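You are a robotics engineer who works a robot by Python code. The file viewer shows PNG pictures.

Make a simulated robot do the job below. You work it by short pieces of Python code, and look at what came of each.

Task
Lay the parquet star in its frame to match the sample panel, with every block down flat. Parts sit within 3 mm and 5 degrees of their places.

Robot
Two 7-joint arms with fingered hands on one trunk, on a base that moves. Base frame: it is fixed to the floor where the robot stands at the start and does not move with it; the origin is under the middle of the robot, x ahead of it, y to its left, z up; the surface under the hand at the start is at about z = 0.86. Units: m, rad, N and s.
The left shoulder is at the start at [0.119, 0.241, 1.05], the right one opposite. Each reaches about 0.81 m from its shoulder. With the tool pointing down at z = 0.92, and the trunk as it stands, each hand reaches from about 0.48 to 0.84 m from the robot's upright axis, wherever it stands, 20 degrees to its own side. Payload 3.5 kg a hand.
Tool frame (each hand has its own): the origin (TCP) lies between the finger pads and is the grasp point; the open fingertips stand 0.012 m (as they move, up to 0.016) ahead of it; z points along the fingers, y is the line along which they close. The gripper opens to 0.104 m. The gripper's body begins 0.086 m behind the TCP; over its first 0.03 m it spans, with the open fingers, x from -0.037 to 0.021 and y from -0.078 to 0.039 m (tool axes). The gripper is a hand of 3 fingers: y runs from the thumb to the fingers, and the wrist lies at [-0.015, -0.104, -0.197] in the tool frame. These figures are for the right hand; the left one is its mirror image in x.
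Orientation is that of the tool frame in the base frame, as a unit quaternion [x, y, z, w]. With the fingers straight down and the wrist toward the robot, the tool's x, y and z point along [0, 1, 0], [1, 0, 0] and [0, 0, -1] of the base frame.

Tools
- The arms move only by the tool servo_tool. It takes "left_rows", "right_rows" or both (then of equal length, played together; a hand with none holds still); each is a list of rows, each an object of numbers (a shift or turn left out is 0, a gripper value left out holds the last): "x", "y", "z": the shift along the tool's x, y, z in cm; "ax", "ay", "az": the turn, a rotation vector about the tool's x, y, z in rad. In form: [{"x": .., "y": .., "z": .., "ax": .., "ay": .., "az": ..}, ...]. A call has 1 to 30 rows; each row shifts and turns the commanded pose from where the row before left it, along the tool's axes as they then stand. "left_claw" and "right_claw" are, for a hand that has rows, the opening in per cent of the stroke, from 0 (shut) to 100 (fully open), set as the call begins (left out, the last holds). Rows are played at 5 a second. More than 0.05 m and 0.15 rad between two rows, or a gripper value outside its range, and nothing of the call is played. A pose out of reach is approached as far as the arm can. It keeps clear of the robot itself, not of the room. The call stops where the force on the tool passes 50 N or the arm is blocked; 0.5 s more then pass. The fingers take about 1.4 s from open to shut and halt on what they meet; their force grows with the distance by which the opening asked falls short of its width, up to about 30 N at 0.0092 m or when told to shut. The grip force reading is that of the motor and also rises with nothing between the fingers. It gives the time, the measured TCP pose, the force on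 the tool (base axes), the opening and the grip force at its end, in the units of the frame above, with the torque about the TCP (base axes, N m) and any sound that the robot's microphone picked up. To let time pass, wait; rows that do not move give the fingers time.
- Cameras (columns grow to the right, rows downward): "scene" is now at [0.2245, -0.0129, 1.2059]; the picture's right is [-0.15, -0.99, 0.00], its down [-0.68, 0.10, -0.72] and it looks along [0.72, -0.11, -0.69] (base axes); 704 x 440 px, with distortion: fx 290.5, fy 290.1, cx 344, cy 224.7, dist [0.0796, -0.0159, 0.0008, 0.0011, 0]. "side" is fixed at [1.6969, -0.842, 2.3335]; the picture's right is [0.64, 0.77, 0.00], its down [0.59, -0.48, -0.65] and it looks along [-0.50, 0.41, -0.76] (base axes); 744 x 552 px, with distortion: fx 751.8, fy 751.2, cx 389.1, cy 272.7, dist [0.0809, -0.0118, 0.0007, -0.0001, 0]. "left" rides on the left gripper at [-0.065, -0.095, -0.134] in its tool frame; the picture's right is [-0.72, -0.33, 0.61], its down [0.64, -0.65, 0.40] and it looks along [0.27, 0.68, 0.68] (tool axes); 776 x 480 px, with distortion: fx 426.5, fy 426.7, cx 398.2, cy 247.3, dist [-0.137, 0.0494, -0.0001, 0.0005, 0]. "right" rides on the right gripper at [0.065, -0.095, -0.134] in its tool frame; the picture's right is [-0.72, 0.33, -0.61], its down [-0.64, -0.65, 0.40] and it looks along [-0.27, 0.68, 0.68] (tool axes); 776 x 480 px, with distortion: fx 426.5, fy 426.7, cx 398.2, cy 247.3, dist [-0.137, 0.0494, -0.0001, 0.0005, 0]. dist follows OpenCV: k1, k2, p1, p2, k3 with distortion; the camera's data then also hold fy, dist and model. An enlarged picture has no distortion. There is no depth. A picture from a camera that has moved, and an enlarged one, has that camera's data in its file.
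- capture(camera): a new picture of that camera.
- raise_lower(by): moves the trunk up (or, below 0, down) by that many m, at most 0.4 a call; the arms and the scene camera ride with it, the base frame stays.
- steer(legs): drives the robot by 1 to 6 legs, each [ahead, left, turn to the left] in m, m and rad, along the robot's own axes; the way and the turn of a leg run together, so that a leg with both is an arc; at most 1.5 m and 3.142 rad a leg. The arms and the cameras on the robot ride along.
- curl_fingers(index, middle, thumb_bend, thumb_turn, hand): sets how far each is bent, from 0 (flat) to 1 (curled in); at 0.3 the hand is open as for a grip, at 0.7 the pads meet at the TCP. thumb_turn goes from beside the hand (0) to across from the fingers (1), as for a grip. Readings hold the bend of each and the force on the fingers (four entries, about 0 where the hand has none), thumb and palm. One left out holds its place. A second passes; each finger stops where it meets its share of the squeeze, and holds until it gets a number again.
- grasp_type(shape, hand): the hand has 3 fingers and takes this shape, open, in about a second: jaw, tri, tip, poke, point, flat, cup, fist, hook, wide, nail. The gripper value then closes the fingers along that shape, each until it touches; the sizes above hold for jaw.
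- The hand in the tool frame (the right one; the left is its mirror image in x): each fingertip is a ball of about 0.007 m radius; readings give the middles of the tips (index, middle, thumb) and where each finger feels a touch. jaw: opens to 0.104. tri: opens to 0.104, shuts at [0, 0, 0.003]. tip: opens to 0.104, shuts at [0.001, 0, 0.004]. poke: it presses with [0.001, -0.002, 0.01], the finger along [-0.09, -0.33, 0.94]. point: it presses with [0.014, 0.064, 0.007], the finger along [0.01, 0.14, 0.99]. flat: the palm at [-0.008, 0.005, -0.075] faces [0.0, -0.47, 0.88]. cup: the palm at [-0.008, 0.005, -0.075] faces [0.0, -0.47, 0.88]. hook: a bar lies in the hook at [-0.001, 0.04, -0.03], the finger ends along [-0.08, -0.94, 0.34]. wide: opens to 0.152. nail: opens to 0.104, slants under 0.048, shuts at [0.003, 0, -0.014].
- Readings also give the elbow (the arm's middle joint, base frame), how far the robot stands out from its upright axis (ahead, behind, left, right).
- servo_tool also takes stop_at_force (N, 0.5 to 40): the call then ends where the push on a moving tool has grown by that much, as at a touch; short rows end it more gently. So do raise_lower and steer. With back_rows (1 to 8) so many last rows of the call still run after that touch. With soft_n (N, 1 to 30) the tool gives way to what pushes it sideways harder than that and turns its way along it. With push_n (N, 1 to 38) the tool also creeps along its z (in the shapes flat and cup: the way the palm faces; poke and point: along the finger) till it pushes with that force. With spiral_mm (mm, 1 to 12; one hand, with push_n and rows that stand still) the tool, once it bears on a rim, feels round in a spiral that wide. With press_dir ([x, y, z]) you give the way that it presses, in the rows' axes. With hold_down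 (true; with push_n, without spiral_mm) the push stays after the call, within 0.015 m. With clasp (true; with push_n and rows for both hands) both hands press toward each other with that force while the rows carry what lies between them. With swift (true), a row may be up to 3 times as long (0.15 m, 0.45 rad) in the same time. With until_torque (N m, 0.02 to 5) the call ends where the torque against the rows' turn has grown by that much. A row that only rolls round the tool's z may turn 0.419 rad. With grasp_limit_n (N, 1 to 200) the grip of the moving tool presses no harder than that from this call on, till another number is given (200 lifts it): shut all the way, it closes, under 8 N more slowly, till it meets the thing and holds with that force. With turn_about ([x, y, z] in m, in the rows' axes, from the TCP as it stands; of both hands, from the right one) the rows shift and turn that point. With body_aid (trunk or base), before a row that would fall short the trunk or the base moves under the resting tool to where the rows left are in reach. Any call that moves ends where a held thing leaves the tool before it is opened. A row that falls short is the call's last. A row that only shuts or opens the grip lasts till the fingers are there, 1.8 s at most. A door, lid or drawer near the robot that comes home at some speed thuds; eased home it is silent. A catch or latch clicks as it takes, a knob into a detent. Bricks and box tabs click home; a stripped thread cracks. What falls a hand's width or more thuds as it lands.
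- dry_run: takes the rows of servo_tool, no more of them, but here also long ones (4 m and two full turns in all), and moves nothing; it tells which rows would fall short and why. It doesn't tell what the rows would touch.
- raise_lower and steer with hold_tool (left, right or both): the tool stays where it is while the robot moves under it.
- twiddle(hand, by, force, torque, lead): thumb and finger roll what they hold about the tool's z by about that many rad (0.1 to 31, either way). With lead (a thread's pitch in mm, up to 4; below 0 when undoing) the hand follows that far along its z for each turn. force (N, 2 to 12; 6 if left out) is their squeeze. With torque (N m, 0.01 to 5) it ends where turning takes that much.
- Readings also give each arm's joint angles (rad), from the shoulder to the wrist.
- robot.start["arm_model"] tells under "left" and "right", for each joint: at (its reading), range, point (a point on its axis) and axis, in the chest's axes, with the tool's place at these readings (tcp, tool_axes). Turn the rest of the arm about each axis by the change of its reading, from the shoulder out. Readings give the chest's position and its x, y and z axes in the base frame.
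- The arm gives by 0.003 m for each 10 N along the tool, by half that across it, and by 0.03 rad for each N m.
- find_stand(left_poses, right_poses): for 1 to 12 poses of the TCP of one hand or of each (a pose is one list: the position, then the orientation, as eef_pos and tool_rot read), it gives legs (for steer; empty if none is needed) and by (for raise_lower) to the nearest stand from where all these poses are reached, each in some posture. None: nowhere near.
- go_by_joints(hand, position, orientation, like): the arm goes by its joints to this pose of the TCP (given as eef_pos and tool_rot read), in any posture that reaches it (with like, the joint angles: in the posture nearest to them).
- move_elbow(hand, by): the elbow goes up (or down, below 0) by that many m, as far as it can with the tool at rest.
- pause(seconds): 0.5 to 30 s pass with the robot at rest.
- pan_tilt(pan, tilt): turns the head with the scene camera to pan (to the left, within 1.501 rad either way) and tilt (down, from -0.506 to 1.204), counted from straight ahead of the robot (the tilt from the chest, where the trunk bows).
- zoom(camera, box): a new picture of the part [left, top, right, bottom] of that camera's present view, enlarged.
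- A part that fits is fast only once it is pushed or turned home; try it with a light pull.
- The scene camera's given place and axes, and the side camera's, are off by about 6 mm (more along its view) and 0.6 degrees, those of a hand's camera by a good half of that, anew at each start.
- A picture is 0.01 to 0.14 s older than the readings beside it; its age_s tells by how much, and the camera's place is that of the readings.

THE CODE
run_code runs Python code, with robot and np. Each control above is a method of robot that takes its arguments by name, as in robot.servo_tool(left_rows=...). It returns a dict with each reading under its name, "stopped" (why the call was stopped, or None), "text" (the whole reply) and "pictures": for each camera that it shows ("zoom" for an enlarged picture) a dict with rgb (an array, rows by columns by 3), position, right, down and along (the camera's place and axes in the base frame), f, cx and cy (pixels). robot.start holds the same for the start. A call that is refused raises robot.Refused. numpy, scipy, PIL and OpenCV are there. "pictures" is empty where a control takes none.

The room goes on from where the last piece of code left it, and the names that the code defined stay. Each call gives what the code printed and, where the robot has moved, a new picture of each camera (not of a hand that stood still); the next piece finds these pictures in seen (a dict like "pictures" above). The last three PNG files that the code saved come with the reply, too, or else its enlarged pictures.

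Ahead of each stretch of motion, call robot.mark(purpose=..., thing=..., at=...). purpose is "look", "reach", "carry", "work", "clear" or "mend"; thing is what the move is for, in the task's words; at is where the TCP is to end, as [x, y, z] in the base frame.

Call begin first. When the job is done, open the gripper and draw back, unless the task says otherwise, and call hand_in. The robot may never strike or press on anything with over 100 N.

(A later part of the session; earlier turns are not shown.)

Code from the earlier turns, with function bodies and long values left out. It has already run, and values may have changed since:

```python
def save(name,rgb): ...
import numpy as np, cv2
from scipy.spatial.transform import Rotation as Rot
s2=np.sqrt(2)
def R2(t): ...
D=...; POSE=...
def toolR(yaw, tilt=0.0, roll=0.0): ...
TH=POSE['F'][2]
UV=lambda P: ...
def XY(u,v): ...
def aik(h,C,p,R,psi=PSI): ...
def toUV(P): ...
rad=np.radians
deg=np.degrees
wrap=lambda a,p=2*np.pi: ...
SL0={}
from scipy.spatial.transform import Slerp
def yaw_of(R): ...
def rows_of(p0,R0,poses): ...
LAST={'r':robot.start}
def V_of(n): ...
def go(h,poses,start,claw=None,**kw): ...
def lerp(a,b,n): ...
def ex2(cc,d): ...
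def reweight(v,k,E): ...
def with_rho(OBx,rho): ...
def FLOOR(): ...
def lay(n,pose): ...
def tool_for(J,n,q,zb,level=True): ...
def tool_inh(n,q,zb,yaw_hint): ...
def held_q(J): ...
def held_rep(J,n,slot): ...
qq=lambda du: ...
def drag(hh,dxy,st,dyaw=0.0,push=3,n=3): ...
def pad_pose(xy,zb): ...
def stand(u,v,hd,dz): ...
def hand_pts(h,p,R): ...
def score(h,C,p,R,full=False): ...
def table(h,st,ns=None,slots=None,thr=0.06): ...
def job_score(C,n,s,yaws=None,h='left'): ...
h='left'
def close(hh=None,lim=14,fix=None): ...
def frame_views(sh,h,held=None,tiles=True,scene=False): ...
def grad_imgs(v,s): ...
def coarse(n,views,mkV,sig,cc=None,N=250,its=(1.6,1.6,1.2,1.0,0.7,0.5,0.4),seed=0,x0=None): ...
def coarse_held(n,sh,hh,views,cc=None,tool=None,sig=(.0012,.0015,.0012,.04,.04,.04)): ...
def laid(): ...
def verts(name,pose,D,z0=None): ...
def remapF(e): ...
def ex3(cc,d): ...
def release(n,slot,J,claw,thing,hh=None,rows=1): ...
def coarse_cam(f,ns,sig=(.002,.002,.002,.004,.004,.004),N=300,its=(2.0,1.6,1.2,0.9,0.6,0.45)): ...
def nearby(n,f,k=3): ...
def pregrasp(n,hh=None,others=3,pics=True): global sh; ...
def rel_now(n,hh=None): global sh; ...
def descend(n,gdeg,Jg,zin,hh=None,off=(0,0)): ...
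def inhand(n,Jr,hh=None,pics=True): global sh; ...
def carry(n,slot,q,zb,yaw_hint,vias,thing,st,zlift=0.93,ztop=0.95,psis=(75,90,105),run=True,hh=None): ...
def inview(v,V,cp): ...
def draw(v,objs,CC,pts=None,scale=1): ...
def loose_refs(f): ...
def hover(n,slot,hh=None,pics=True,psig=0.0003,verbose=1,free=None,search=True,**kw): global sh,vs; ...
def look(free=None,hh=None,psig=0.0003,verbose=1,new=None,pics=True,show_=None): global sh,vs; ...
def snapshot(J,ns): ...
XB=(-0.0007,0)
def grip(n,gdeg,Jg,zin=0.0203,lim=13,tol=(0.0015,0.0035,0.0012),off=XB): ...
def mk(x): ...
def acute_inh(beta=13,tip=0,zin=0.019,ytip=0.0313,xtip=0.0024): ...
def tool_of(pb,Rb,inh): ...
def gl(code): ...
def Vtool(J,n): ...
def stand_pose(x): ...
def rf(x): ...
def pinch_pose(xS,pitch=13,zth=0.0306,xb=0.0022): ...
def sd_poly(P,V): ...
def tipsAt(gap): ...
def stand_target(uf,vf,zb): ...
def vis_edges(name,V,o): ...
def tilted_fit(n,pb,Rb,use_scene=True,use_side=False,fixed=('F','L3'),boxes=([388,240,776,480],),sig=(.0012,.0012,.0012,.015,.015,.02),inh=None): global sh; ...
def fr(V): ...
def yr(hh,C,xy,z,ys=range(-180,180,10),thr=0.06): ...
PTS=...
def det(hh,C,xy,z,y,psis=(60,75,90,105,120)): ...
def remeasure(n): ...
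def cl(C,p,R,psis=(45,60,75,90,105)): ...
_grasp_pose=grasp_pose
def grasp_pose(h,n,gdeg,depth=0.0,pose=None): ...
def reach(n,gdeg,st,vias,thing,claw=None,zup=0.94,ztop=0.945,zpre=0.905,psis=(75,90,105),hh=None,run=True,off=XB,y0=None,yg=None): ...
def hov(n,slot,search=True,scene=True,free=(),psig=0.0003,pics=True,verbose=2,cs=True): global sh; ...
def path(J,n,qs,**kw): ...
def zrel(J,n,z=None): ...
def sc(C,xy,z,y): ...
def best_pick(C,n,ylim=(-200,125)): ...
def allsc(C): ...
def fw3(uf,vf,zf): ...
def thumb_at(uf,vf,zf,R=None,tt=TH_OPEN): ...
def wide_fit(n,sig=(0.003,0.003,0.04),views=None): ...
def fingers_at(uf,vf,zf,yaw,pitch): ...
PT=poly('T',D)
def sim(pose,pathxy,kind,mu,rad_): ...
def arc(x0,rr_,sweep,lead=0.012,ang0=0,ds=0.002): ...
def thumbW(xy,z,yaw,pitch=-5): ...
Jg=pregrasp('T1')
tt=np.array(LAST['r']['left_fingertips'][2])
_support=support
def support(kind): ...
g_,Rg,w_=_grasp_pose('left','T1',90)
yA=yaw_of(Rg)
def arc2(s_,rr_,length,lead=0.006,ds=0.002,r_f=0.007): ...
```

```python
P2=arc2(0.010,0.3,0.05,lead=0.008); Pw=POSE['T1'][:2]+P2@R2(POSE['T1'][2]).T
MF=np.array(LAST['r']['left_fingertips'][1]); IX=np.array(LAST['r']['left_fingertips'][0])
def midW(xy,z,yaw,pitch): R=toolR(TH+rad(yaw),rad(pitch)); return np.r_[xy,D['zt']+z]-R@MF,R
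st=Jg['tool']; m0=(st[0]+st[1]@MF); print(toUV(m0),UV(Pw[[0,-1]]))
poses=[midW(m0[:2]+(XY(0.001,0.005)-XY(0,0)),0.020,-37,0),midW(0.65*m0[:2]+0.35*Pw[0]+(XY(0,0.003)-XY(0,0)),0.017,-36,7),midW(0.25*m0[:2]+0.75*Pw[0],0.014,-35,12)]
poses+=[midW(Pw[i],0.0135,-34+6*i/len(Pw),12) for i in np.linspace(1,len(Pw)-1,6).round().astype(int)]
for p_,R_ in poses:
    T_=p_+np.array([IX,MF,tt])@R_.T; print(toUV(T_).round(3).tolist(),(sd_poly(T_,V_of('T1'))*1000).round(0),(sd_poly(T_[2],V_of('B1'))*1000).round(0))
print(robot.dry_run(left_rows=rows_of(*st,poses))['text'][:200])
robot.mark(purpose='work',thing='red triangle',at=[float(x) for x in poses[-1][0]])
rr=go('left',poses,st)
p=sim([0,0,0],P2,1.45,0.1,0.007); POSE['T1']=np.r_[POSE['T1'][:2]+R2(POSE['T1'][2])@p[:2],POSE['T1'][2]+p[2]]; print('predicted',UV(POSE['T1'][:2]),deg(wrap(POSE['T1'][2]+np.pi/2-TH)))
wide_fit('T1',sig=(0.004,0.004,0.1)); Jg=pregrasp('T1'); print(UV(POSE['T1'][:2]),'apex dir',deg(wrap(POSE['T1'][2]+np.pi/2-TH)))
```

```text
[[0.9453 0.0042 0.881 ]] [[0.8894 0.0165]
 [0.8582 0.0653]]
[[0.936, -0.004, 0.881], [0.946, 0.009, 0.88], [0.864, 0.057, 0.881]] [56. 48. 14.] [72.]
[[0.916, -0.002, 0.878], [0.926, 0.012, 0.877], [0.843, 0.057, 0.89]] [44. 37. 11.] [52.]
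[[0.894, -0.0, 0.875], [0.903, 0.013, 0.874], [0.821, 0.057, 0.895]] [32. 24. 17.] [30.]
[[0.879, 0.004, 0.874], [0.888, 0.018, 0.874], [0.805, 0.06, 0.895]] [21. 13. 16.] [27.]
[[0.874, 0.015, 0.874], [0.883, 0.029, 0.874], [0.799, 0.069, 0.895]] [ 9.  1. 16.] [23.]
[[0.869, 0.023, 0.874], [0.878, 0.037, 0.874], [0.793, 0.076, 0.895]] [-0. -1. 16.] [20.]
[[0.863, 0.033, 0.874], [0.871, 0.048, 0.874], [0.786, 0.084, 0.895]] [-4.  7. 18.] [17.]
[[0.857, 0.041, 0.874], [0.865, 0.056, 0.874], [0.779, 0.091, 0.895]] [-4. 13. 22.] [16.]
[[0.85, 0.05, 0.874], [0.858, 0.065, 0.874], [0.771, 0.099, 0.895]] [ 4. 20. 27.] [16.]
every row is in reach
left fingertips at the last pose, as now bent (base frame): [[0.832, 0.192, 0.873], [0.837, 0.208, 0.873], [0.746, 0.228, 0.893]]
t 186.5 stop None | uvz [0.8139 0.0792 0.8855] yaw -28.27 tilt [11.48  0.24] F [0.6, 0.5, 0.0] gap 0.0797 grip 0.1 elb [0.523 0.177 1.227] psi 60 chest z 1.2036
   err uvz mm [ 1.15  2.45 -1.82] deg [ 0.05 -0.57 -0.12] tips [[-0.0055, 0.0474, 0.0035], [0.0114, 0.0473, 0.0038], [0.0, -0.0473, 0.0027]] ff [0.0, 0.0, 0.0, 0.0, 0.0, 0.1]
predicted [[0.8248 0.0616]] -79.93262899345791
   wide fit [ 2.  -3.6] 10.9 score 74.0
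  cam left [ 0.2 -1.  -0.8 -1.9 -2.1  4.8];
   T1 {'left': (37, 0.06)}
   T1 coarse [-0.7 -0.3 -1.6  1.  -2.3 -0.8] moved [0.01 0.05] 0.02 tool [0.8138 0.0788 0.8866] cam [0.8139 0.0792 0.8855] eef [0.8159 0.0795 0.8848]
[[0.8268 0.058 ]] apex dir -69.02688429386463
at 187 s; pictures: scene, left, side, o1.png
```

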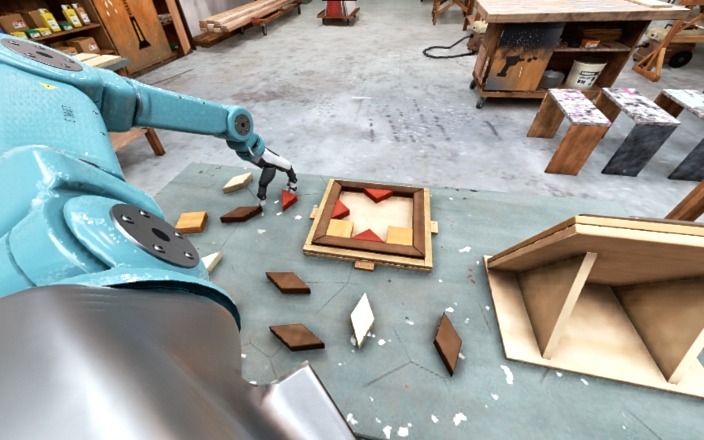

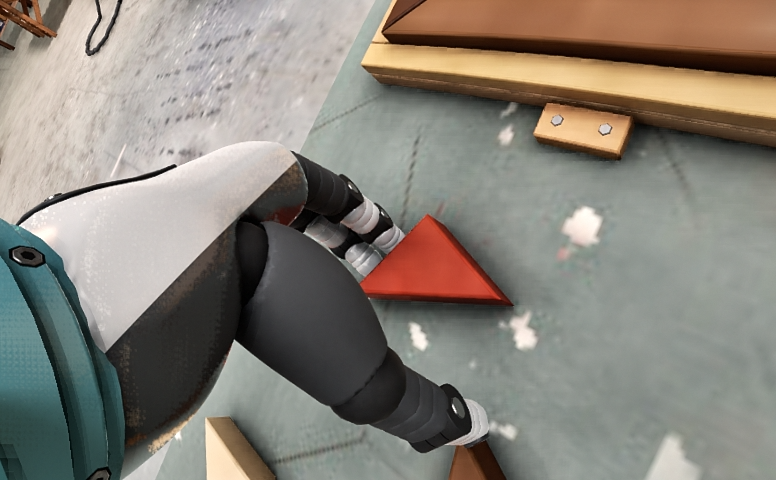

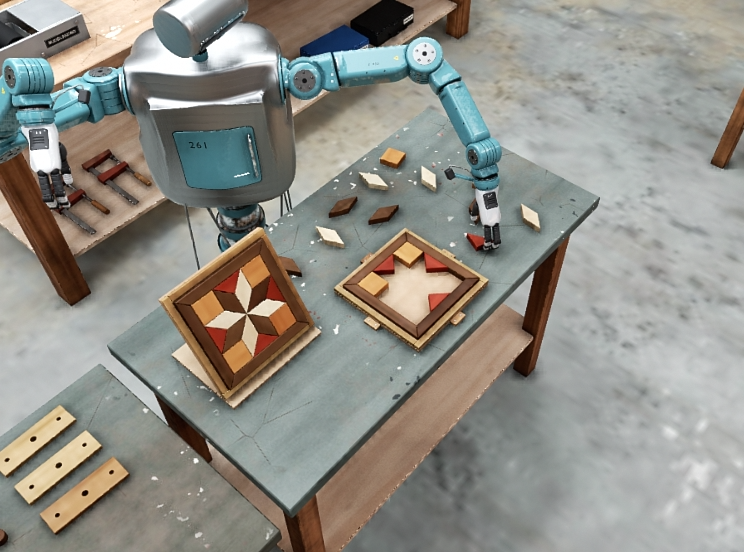

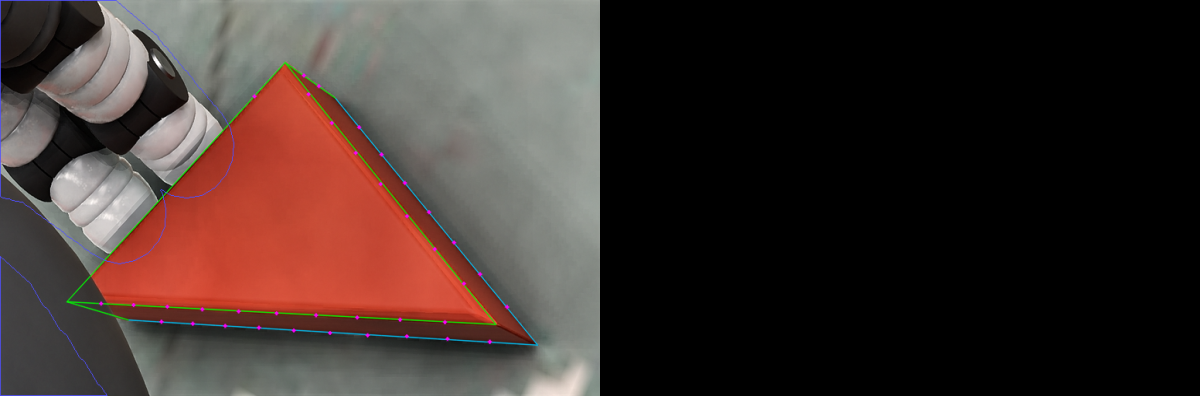

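```python
def descend(n,gdeg,Jg,zin,hh=None,off=(0,0),claw=None):
    hh=hh or h; g,Rg,w=grasp_pose(hh,n,gdeg,D['h']-0.0006-zin); g=g+Rg@np.r_[off,0]; st=Jg['tool']; dz=st[0][2]-g[2]
    fr_=[0.3,0.62,0.85,0.96,1.0] if dz<0.035 else [0.2,0.45,0.7,0.87,0.96,1.0]
    sl=Slerp([0,1],Rot.from_matrix([st[1],Rg])); poses=[]
    for t in fr_:
        k=min(1,t*1.7); poses.append((np.r_[st[0][:2]+(g-st[0])[:2]*k,st[0][2]-dz*t],sl(k).as_matrix()))
    rr=go(hh,poses,st,claw=claw); Jr=rel_now(n,hh); e=Rg.T@(Jr['tool'][0]-g)
    print('   at grip: off in tool xyz mm',(e*1000).round(2),'yaw %.2f'%deg(wrap(yaw_of(Jr['tool'][1])-yaw_of(Rg))))
    return (g,Rg),Jr,e
def grip(n,gdeg,Jg,zin=0.0203,lim=13,tol=(0.0015,0.0035,0.0012),off=XB,claw=None):
    gp,Jr,e=descend(n,gdeg,Jg,zin,off=off,claw=claw); rr=LAST['r']
    if max(rr[h+'_finger forces'])>0.6 or np.abs(rr[h+'_contact_force']).max()>2.5: print('CONTACT',rr.get(h+'_touch')); return gp,Jr,None
    if (np.abs(e)>tol).any():
        c=-e*np.array([1,0.5,0.8]); rr=robot.servo_tool(**{h+'_rows':[dict(x=float(c[0]*100),y=float(c[1]*100),z=float(c[2]*100))]}); LAST['r']=rr
        Jr=rel_now(n); e=gp[1].T@(Jr['tool'][0]-gp[0]); print('   corrected',(e*1000).round(2))
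    close(lim=lim); return gp,Jr,inhand(n,Jr)
st=Jg['tool']; g_,Rg,w_=grasp_pose('left','T1',90); g_=g_+Rg@np.r_[XB,0]; pre=(np.r_[g_[:2],0.903],Rg)
L_=lerp(st,pre,100); bk=st[1][:,1]*np.array([1,1,0])
poses=[(st[0]+bk*0.003+[0,0,0.007],st[1])]+[(np.r_[L_[a-1][0][:2]+bk[:2]*b,z_],L_[a-1][1]) for a,b,z_ in ((12,0.003,0.903),(29,0.002,0.908),(47,0.001,0.909),(65,0,0.908),(83,0,0.906),(96,0,0.904),(100,0,0.903))]
for p_,R_ in poses: print((sd_poly(p_+np.array([IX,MF,tt])@R_.T,V_of('T1'))*1000).round(0),end=' ')
print([round(float(np.linalg.norm([r_['ax'],r_['ay'],r_['az']])),3) for r_ in rows_of(*st,poses)])
print(robot.dry_run(left_rows=rows_of(*st,poses+[(g_,Rg)]))['text'][:100])
robot.mark(purpose='reach',thing='red triangle',at=[float(x) for x in g_])
rr=go('left',poses,st); Jg=pregrasp('T1')
```

```text
[10. 11. 44.] [13. 14. 44.] [19. 19. 43.] [22. 21. 41.] [23. 22. 38.] [22. 23. 34.] [23. 24. 31.] [25. 25. 30.] [0.0, 0.088, 0.125, 0.133, 0.133, 0.133, 0.096, 0.029]
every row is in reach
left fingertips at the last pose, as now bent (base frame): [[0.825, 0.145, 0.
t 188.6 stop None | uvz [0.8262 0.053  0.9033] yaw -69.01 tilt [-0.08 -0.51] F [-0.1, -0.2, 0.0] gap 0.0797 grip 0.2 elb [0.538 0.163 1.188] psi 70 chest z 1.2053
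   err uvz mm [0.43 0.4  0.26] deg [-0.33  0.4   0.02] tips [[-0.0055, 0.0474, 0.0035], [0.0114, 0.0473, 0.0038], [0.0, -0.0473, 0.0027]] ff [0.0, 0.1, 0.0, 0.1, 0.1, 0.0]
  cam left [-0.  -0.7  0.9  0.3  1.3 -0.3];
   T2 {'left': (38, 0.04)}
   Q3 {'left': (16, 0.33)}
   T4 {'left': (40, 0.08)}
   T1 {'left': (27, 0.05)}
   T1 coarse [ 0.   0.3 -0.5  1.2 -0.6  3.7] moved [-0.77 -0.6 ] 0.14 tool [0.8262 0.0518 0.9028] cam [0.8262 0.053  0.9033] eef [0.8261 0.0538 0.904 ]
at 189 s; pictures: scene, left, side, o1.png
```

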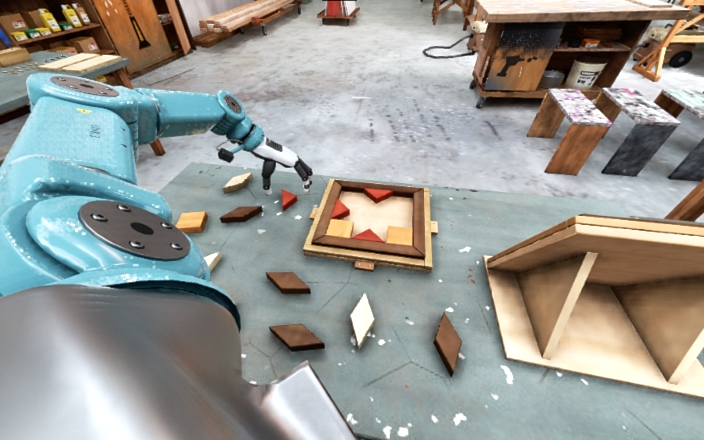

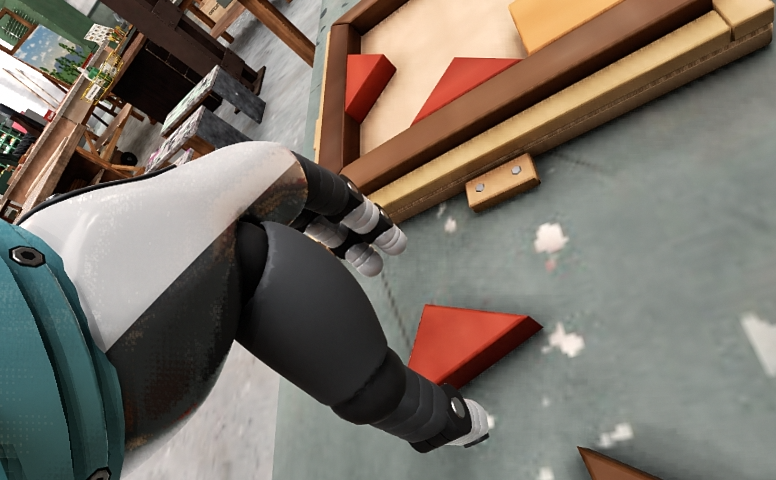

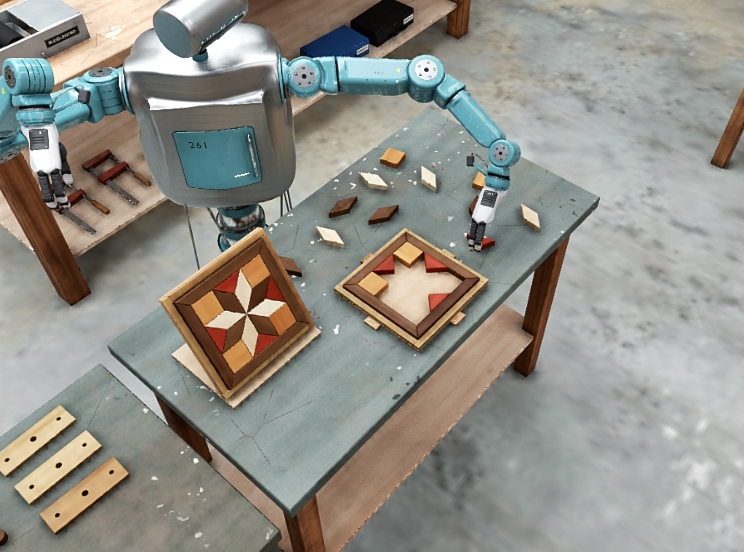

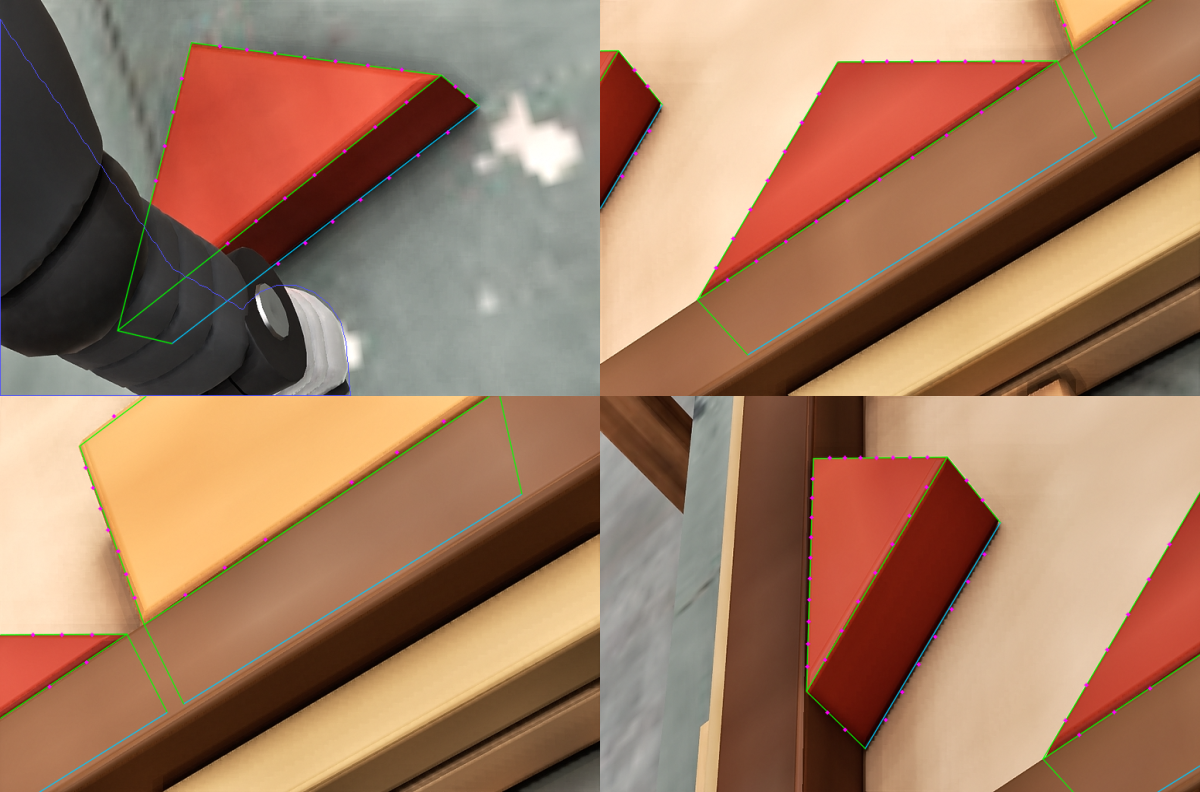

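```python
gp,Jr,Jg=grip('T1',90,Jg,zin=0.0192,lim=13,tol=(0.0011,0.003,0.0012),claw=46)
print((Vtool(Jg,'T1')*1000).round(1))
hp=tool_inh('T1',[0.0015,-0.079,SL0['Tright'][2]],0.026,TH+rad(90)); print(toUV(hp[0]),deg(wrap(yaw_of(hp[1])-TH)))
rr_=carry('T1','Tright',[0.0015,-0.079,SL0['Tright'][2]],0.026,90,[],'red triangle',Jg['tool'],zlift=0.945,ztop=0.945,psis=(45,60,75,90),run=False)
```

```text
t 190.1 stop None | uvz [0.8244 0.0523 0.8784] yaw -69.06 tilt [-0.31  0.14] F [0.2, -0.3, -0.7] gap 0.0474 grip 0.1 elb [0.546 0.16  1.179] psi 66 chest z 1.2053
   err uvz mm [-0.59  0.31 -1.14] deg [-0.19 -0.28 -0.17] tips [[-0.0056, 0.0309, 0.0035], [0.0106, 0.0311, 0.0042], [0.0003, -0.0306, 0.0036]] ff [0.1, 0.0, 0.0, 0.0, 0.0, 0.1]
   at grip: off in tool xyz mm [-0.15  0.22  0.61] yaw -0.19
  closed t 191.4 gap 0.0303 grip 12.1 ff [4.2, 4.1, 0.0, 0.1, 7.6, 0.0] F [0.6, 0.1, 0.3] 
   tips [[-0.0063, 0.0211, 0.003], [0.0114, 0.0208, 0.0036], [0.0001, -0.0226, 0.002]] touch [[-0.0031, 0.0165, 0.0029], [0.0077, 0.0175, 0.004], [-0.0005, -0.0166, 0.0031]]
   coarse [-0.3  4.1  0. ] [ 0.7  0.2 -0.3] score 12.0
   in hand [ 2.9 -2.4 18.6] before 18.6 block z -0.3 tilt [-0.14  0.09]
[[-36.1 -14.5   0.4]
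 [  3.3  23.5   0.5]
 [ 41.3 -16.    0.4]
 [-36.1 -14.5  18.6]
 [  3.4  23.4  18.7]
 [ 41.3 -16.   18.6]]
[[ 0.7928 -0.2514  0.9169]] 88.92129324934375
26 rows; hand-sample 0.142; reach 0.391..0.559 margin [-1.96 -1.88 -1.72  0.02] arm clear [0.129 0.13  0.129 0.128]
NOT RUN every row is in reach
left fingertips at the last pose, as now bent (base frame): [[0.828, -0.094, 0.914], [0.811, -0.096, 0.913], [0.828, -0.137, 0.915]]
at 191 s; pictures: scene, left, side, o2.png
```

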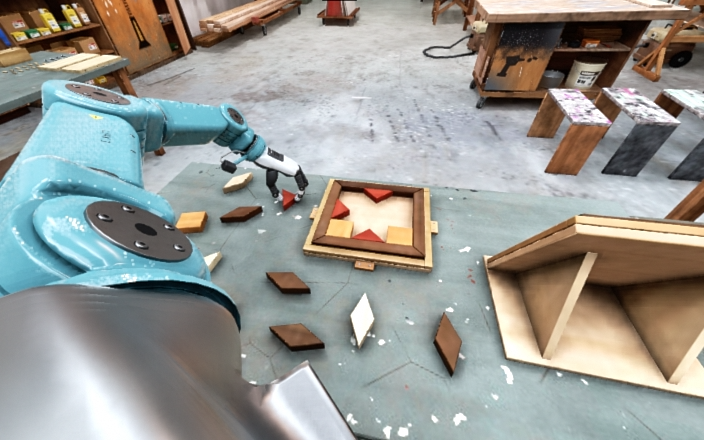

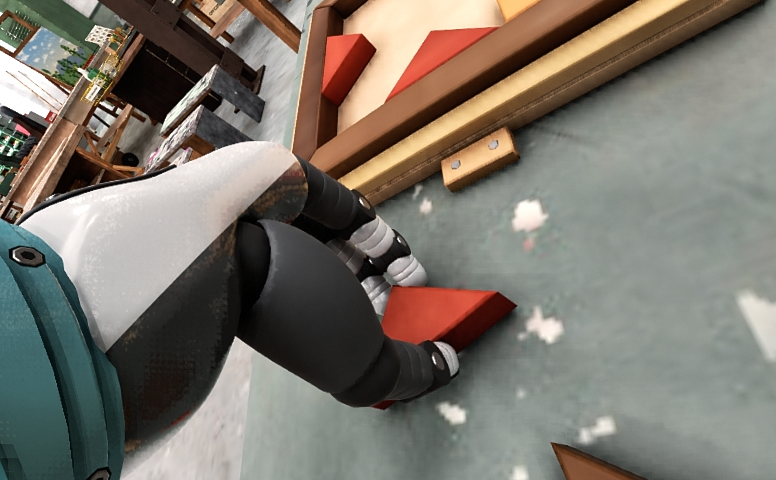

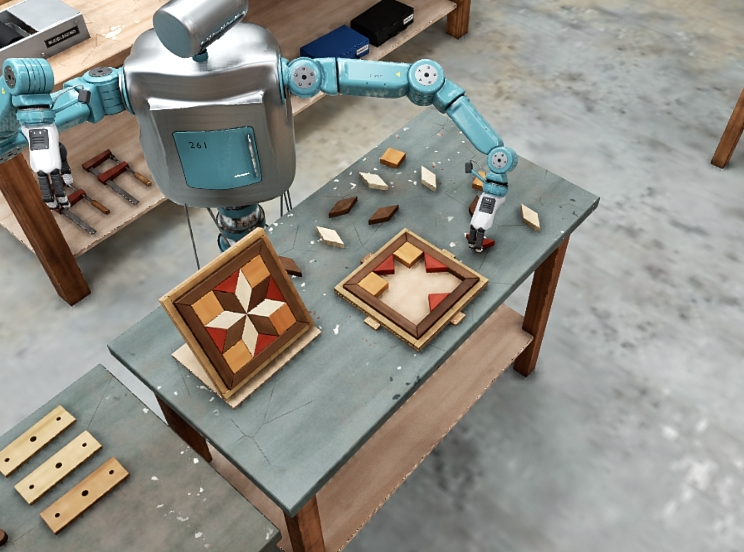

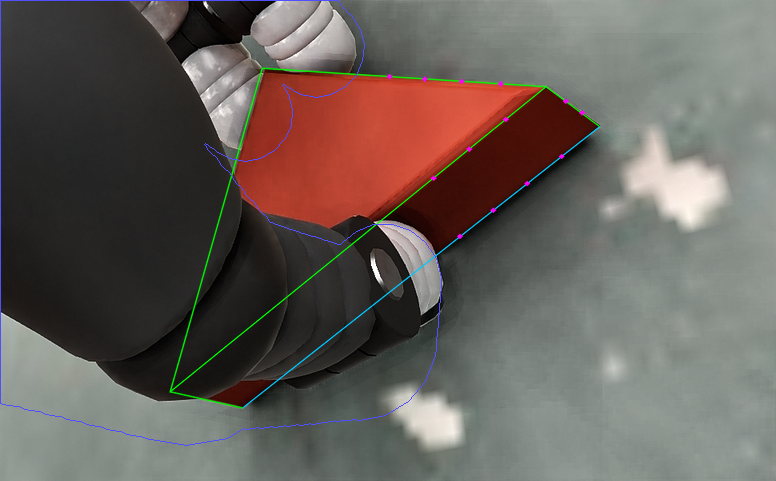

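```python
rr=carry('T1','Tright',[0.0015,-0.079,SL0['Tright'][2]],0.026,90,[(0.85,-0.17,0.95,5)],'red triangle',Jg['tool'],zlift=0.945,ztop=0.945,psis=(60,75,90))
if rr: J=hov('T1','Tright',verbose=1); print(rr['left_joint angles'])
```

```text
27 rows; hand-sample 0.142; reach 0.426..0.559 margin [-1.89 -1.63  0.02] arm clear [0.13  0.129 0.128]
t 197.2 stop None | uvz [ 0.792  -0.251   0.9167] yaw 88.85 tilt [-0.01 -0.18] F [0.3, -0.8, 0.1] gap 0.0285 grip 9.2 elb [ 0.602 -0.139  1.15 ] psi 94 chest z 1.2054
   err uvz mm [-0.8   0.36 -0.21] deg [-0.06 -0.15 -0.08] tips [[-0.0063, 0.0202, 0.0033], [0.0114, 0.0208, 0.0036], [0.0004, -0.0225, 0.003]] ff [6.6, 7.3, 0.1, 0.0, 8.7, 0.0]
   coarse [ 0.2 -0.7 -0.1] [-0.2 -1.9  0.4] score 12.6
  cam left [ 1.2 -1.9 -0.8 -2.1  3.9  0.3];  cam scene [ 0.2 -1.2  1.5 -1.8 -1.   0.2];  cam side [-0.1  0.  -0.1 -0.1  0.   0.4];
   F {'side': (157, 0.11), 'left': (32, 0.15), 'scene': (7, 0.05)}
   T1 {'side': (18, 0.07), 'left': (26, 0.03), 'scene': (23, 0.08)}
   in-hand change [0.03 0.28 0.57] [-0.56  1.25 -0.55]
   held vs slot: du,dv mm [3.6  2.98] dyaw 0.04 bottom over floor mm [25.8 25.4 24.5] tilt [-0.94 -0.43] inh [ 2.5 -2.7 19.2]
   tool uvz [ 0.7945 -0.2513  0.9168] yaw 88.82
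   xc [ 1.7 -2.  -0.8 -3.1  3.6  0.9] reading [ 0.792  -0.251   0.9167]
[1.499, 0.503, -1.47, 0.775, 1.068, -1.983, 2.496]
at 197 s; pictures: scene, left, side, o1.png
```

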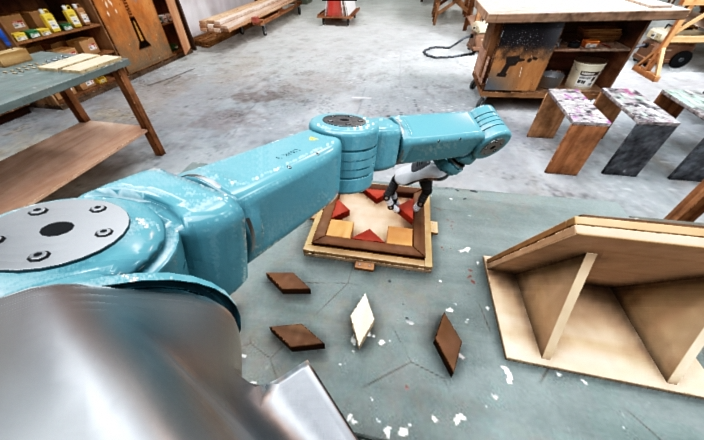

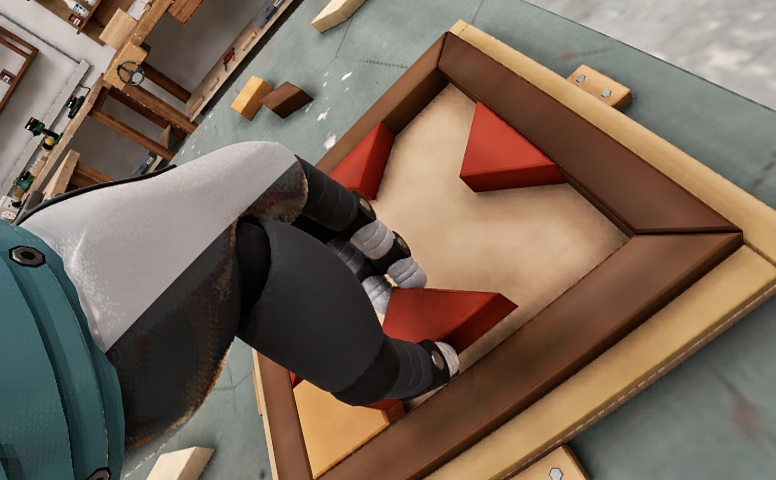

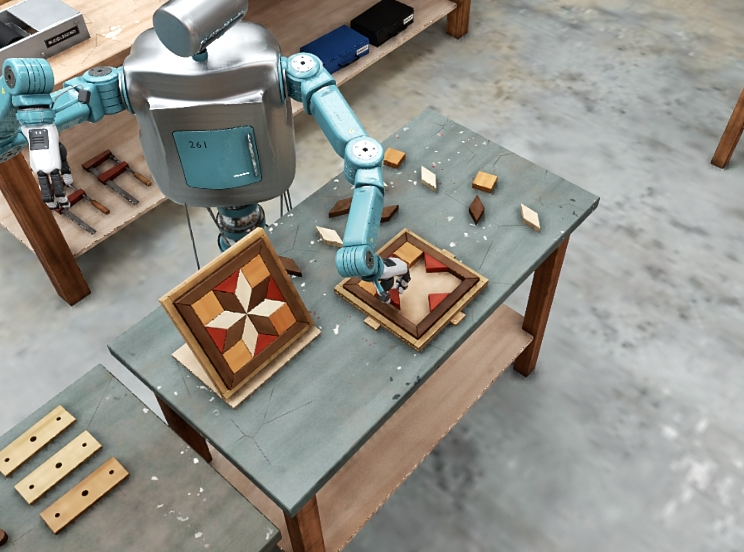

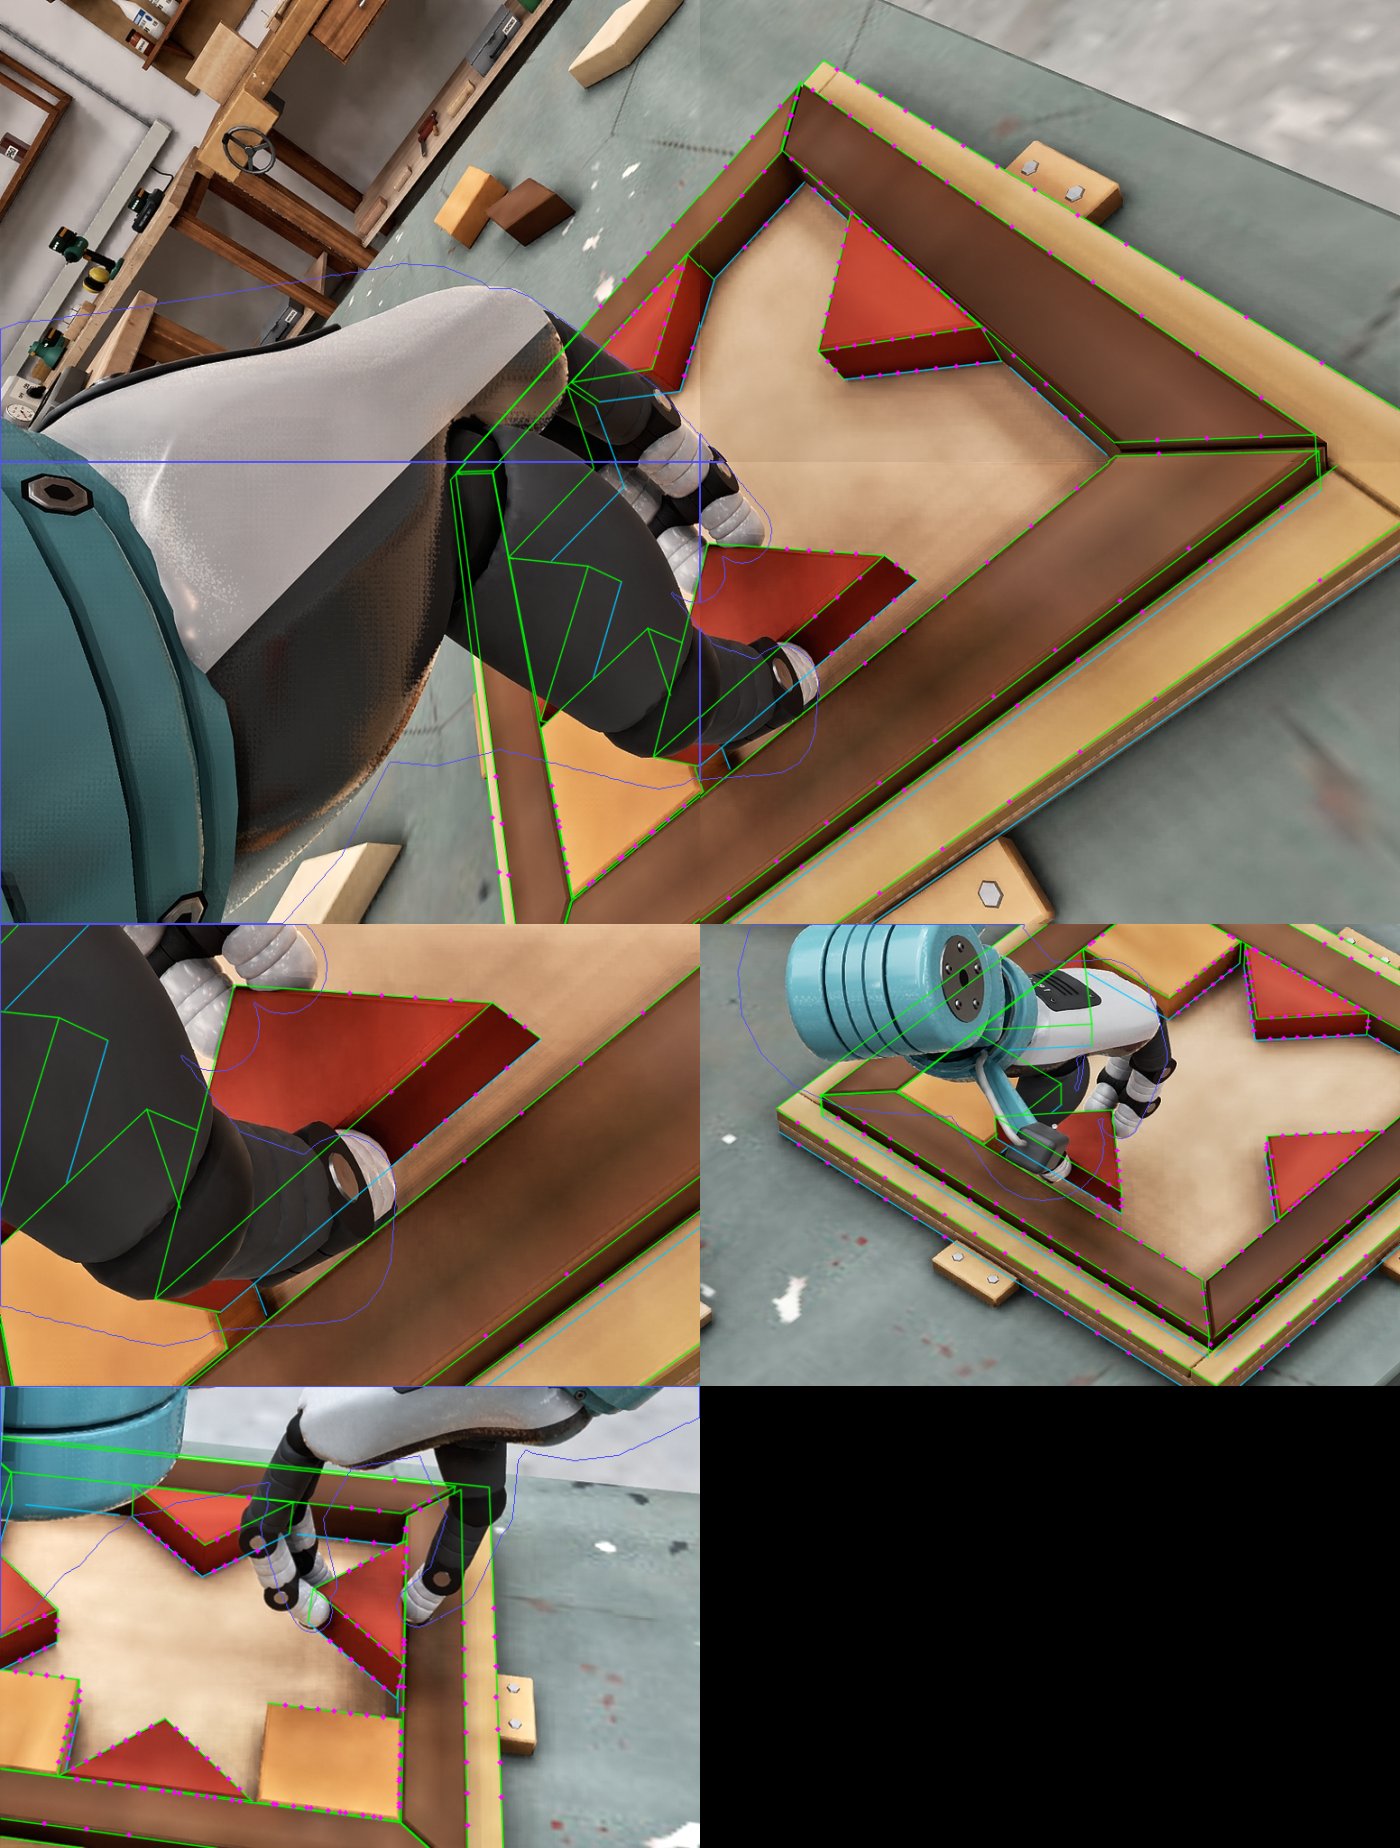

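```python
yT=SL0['Tright'][2]; zb=zrel(J,'T1'); print(zb)
rr=path(J,'T1',[(0.0012,-0.0798,yT,0.022),(0.0003,-0.0802,yT,0.017),(0.0,-0.0815,yT,zb+0.0004),(0.0,-0.0833,yT,zb)],stop_at_force=4)
J=hov('T1','Tright',search=False,verbose=0,pics=False); save('a.png',J['ims'][-1]); print(rr['left_joint angles'])
```

```text
0.014251404074386298
t 198.5 stop None | uvz [ 0.7907 -0.2546  0.9062] yaw 88.61 tilt [0.21 0.77] F [-0.4, 0.0, 0.5] gap 0.0289 grip 8.8 elb [ 0.6   -0.144  1.146] psi 93 chest z 1.2054
   err uvz mm [-0.54  0.51  0.54] deg [ 0.44  0.19 -0.17] tips [[-0.0064, 0.0201, 0.004], [0.0114, 0.0208, 0.0036], [0.0004, -0.0225, 0.003]] ff [5.7, 5.9, 0.1, 0.0, 7.6, 0.0]
   held vs slot: du,dv mm [ 0.03 -0.49] dyaw 0.15 bottom over floor mm [13.7 14.1 15. ] tilt [1.03 0.42] inh [ 3.  -2.3 19.3]
   tool uvz [ 0.7917 -0.2551  0.9058] yaw 88.74
   xc [ 0.8 -0.5 -0.1 -2.5  3.  -0.7] reading [ 0.7907 -0.2546  0.9062]
[1.482, 0.476, -1.466, 0.73, 1.066, -1.963, 2.478]
at 198 s; pictures: scene, left, side, a.png
```

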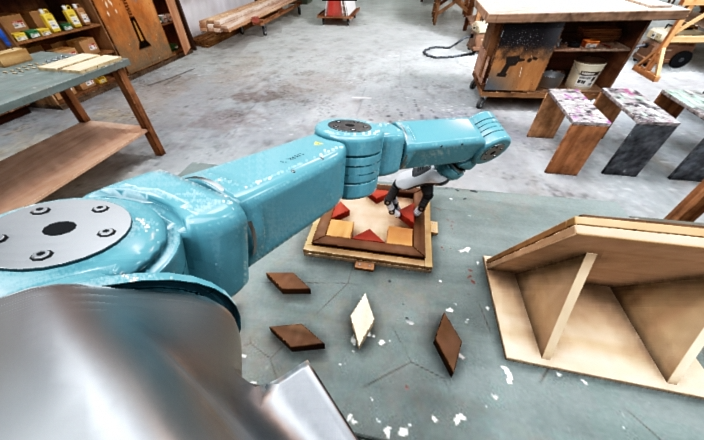

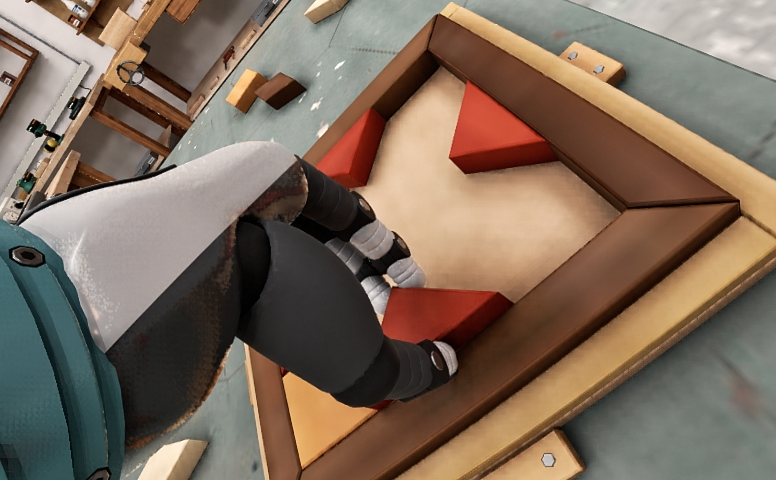

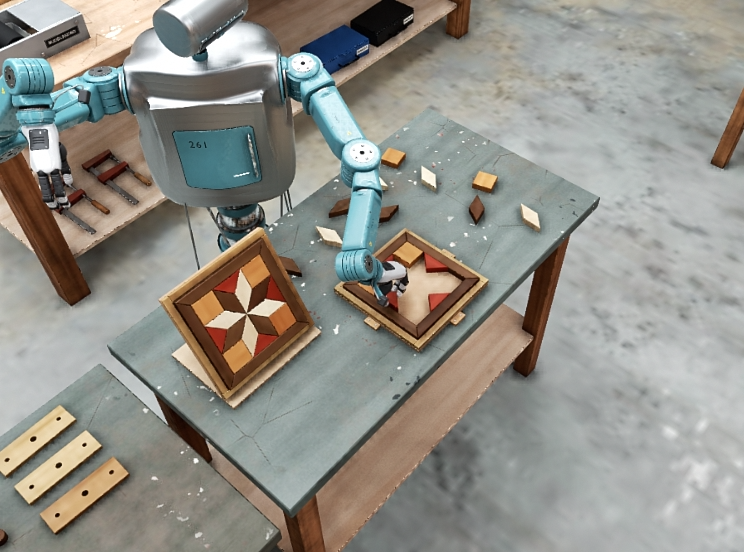

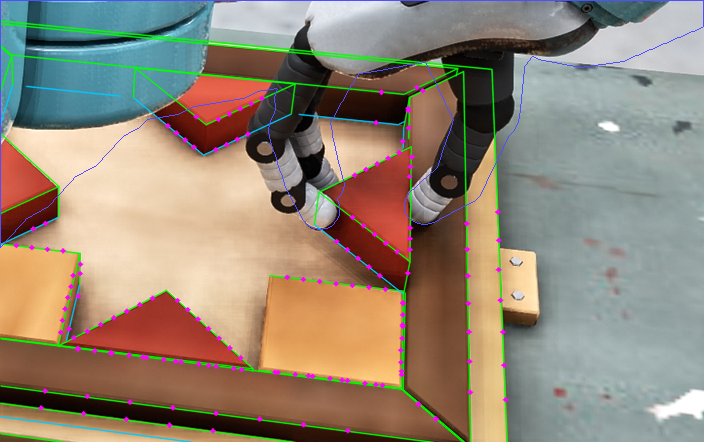

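```python
def soft_release(n,slot,J,claw,thing,lim=2.5):
    st=J['tool']; robot.mark(purpose='clear',thing=thing,at=[float(st[0][0]),float(st[0][1]),float(st[0][2]+0.03)])
    rr=robot.servo_tool(left_rows=[{},{}],grasp_limit_n=lim); LAST['r']=rr
    print('  relaxed t',rr['time'],rr['stopped'],'gap',rr['left_finger_gap'],'grip',rr['left_grasp_force'],'ff',rr['left_finger forces'],rr['left_fingertips'])
    return release(n,slot,J,claw,thing)
rr=soft_release('T1','Tright',J,42,'red triangle'); wide_fit('T1',sig=(0.002,0.002,0.03)); Jl=look(new='T1')
```

```text
relaxed t 199.2 None gap 0.0286 grip 3.0 ff [2.5, 3.2, 0.0, 0.0, 2.6, 0.0] [[-0.0055, 0.0209, 0.0039], [0.0114, 0.0208, 0.0036], [-0.0002, -0.0233, 0.0031]]
  released t 200.6 None gap 0.041 F [-0.3, 0.0, 0.5] ff [0.0, 0.0, 0.0, 0.0, 0.0, 0.0]
   wide fit [1.2 3.2] 1.1 score 51.9
  cam left [ 0.5 -0.7 -0.2 -2.7  3.1 -1.8];  cam side [-0.   0.1 -0.2 -0.   0.1  0.3];
   F {'side': (98, 0.11), 'left': (45, 0.07)}
L4 Lnear du,dv [-0.2  -1.11] dyaw 0.18
T3 Tnear du,dv [-0.17  1.03] dyaw 0.50
L2 Lleft du,dv [-0.05  0.12] dyaw 0.10
L3 Lright du,dv [-0.52  0.01] dyaw -0.02
T4 Tfar du,dv [ 0.34 -3.33] dyaw 0.15
Q4 Q225 du,dv [-0.33 -0.26] dyaw 0.16
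Q3 Q135 du,dv [-0.46  0.08] dyaw 0.12
L1 Lfar du,dv [0.03 2.09] dyaw 0.05
T2 Tleft du,dv [0.98 0.21] dyaw 0.34
T1 Tright du,dv [1.64 2.67] dyaw 0.75
at 201 s; pictures: scene, left, side, o1.png
```

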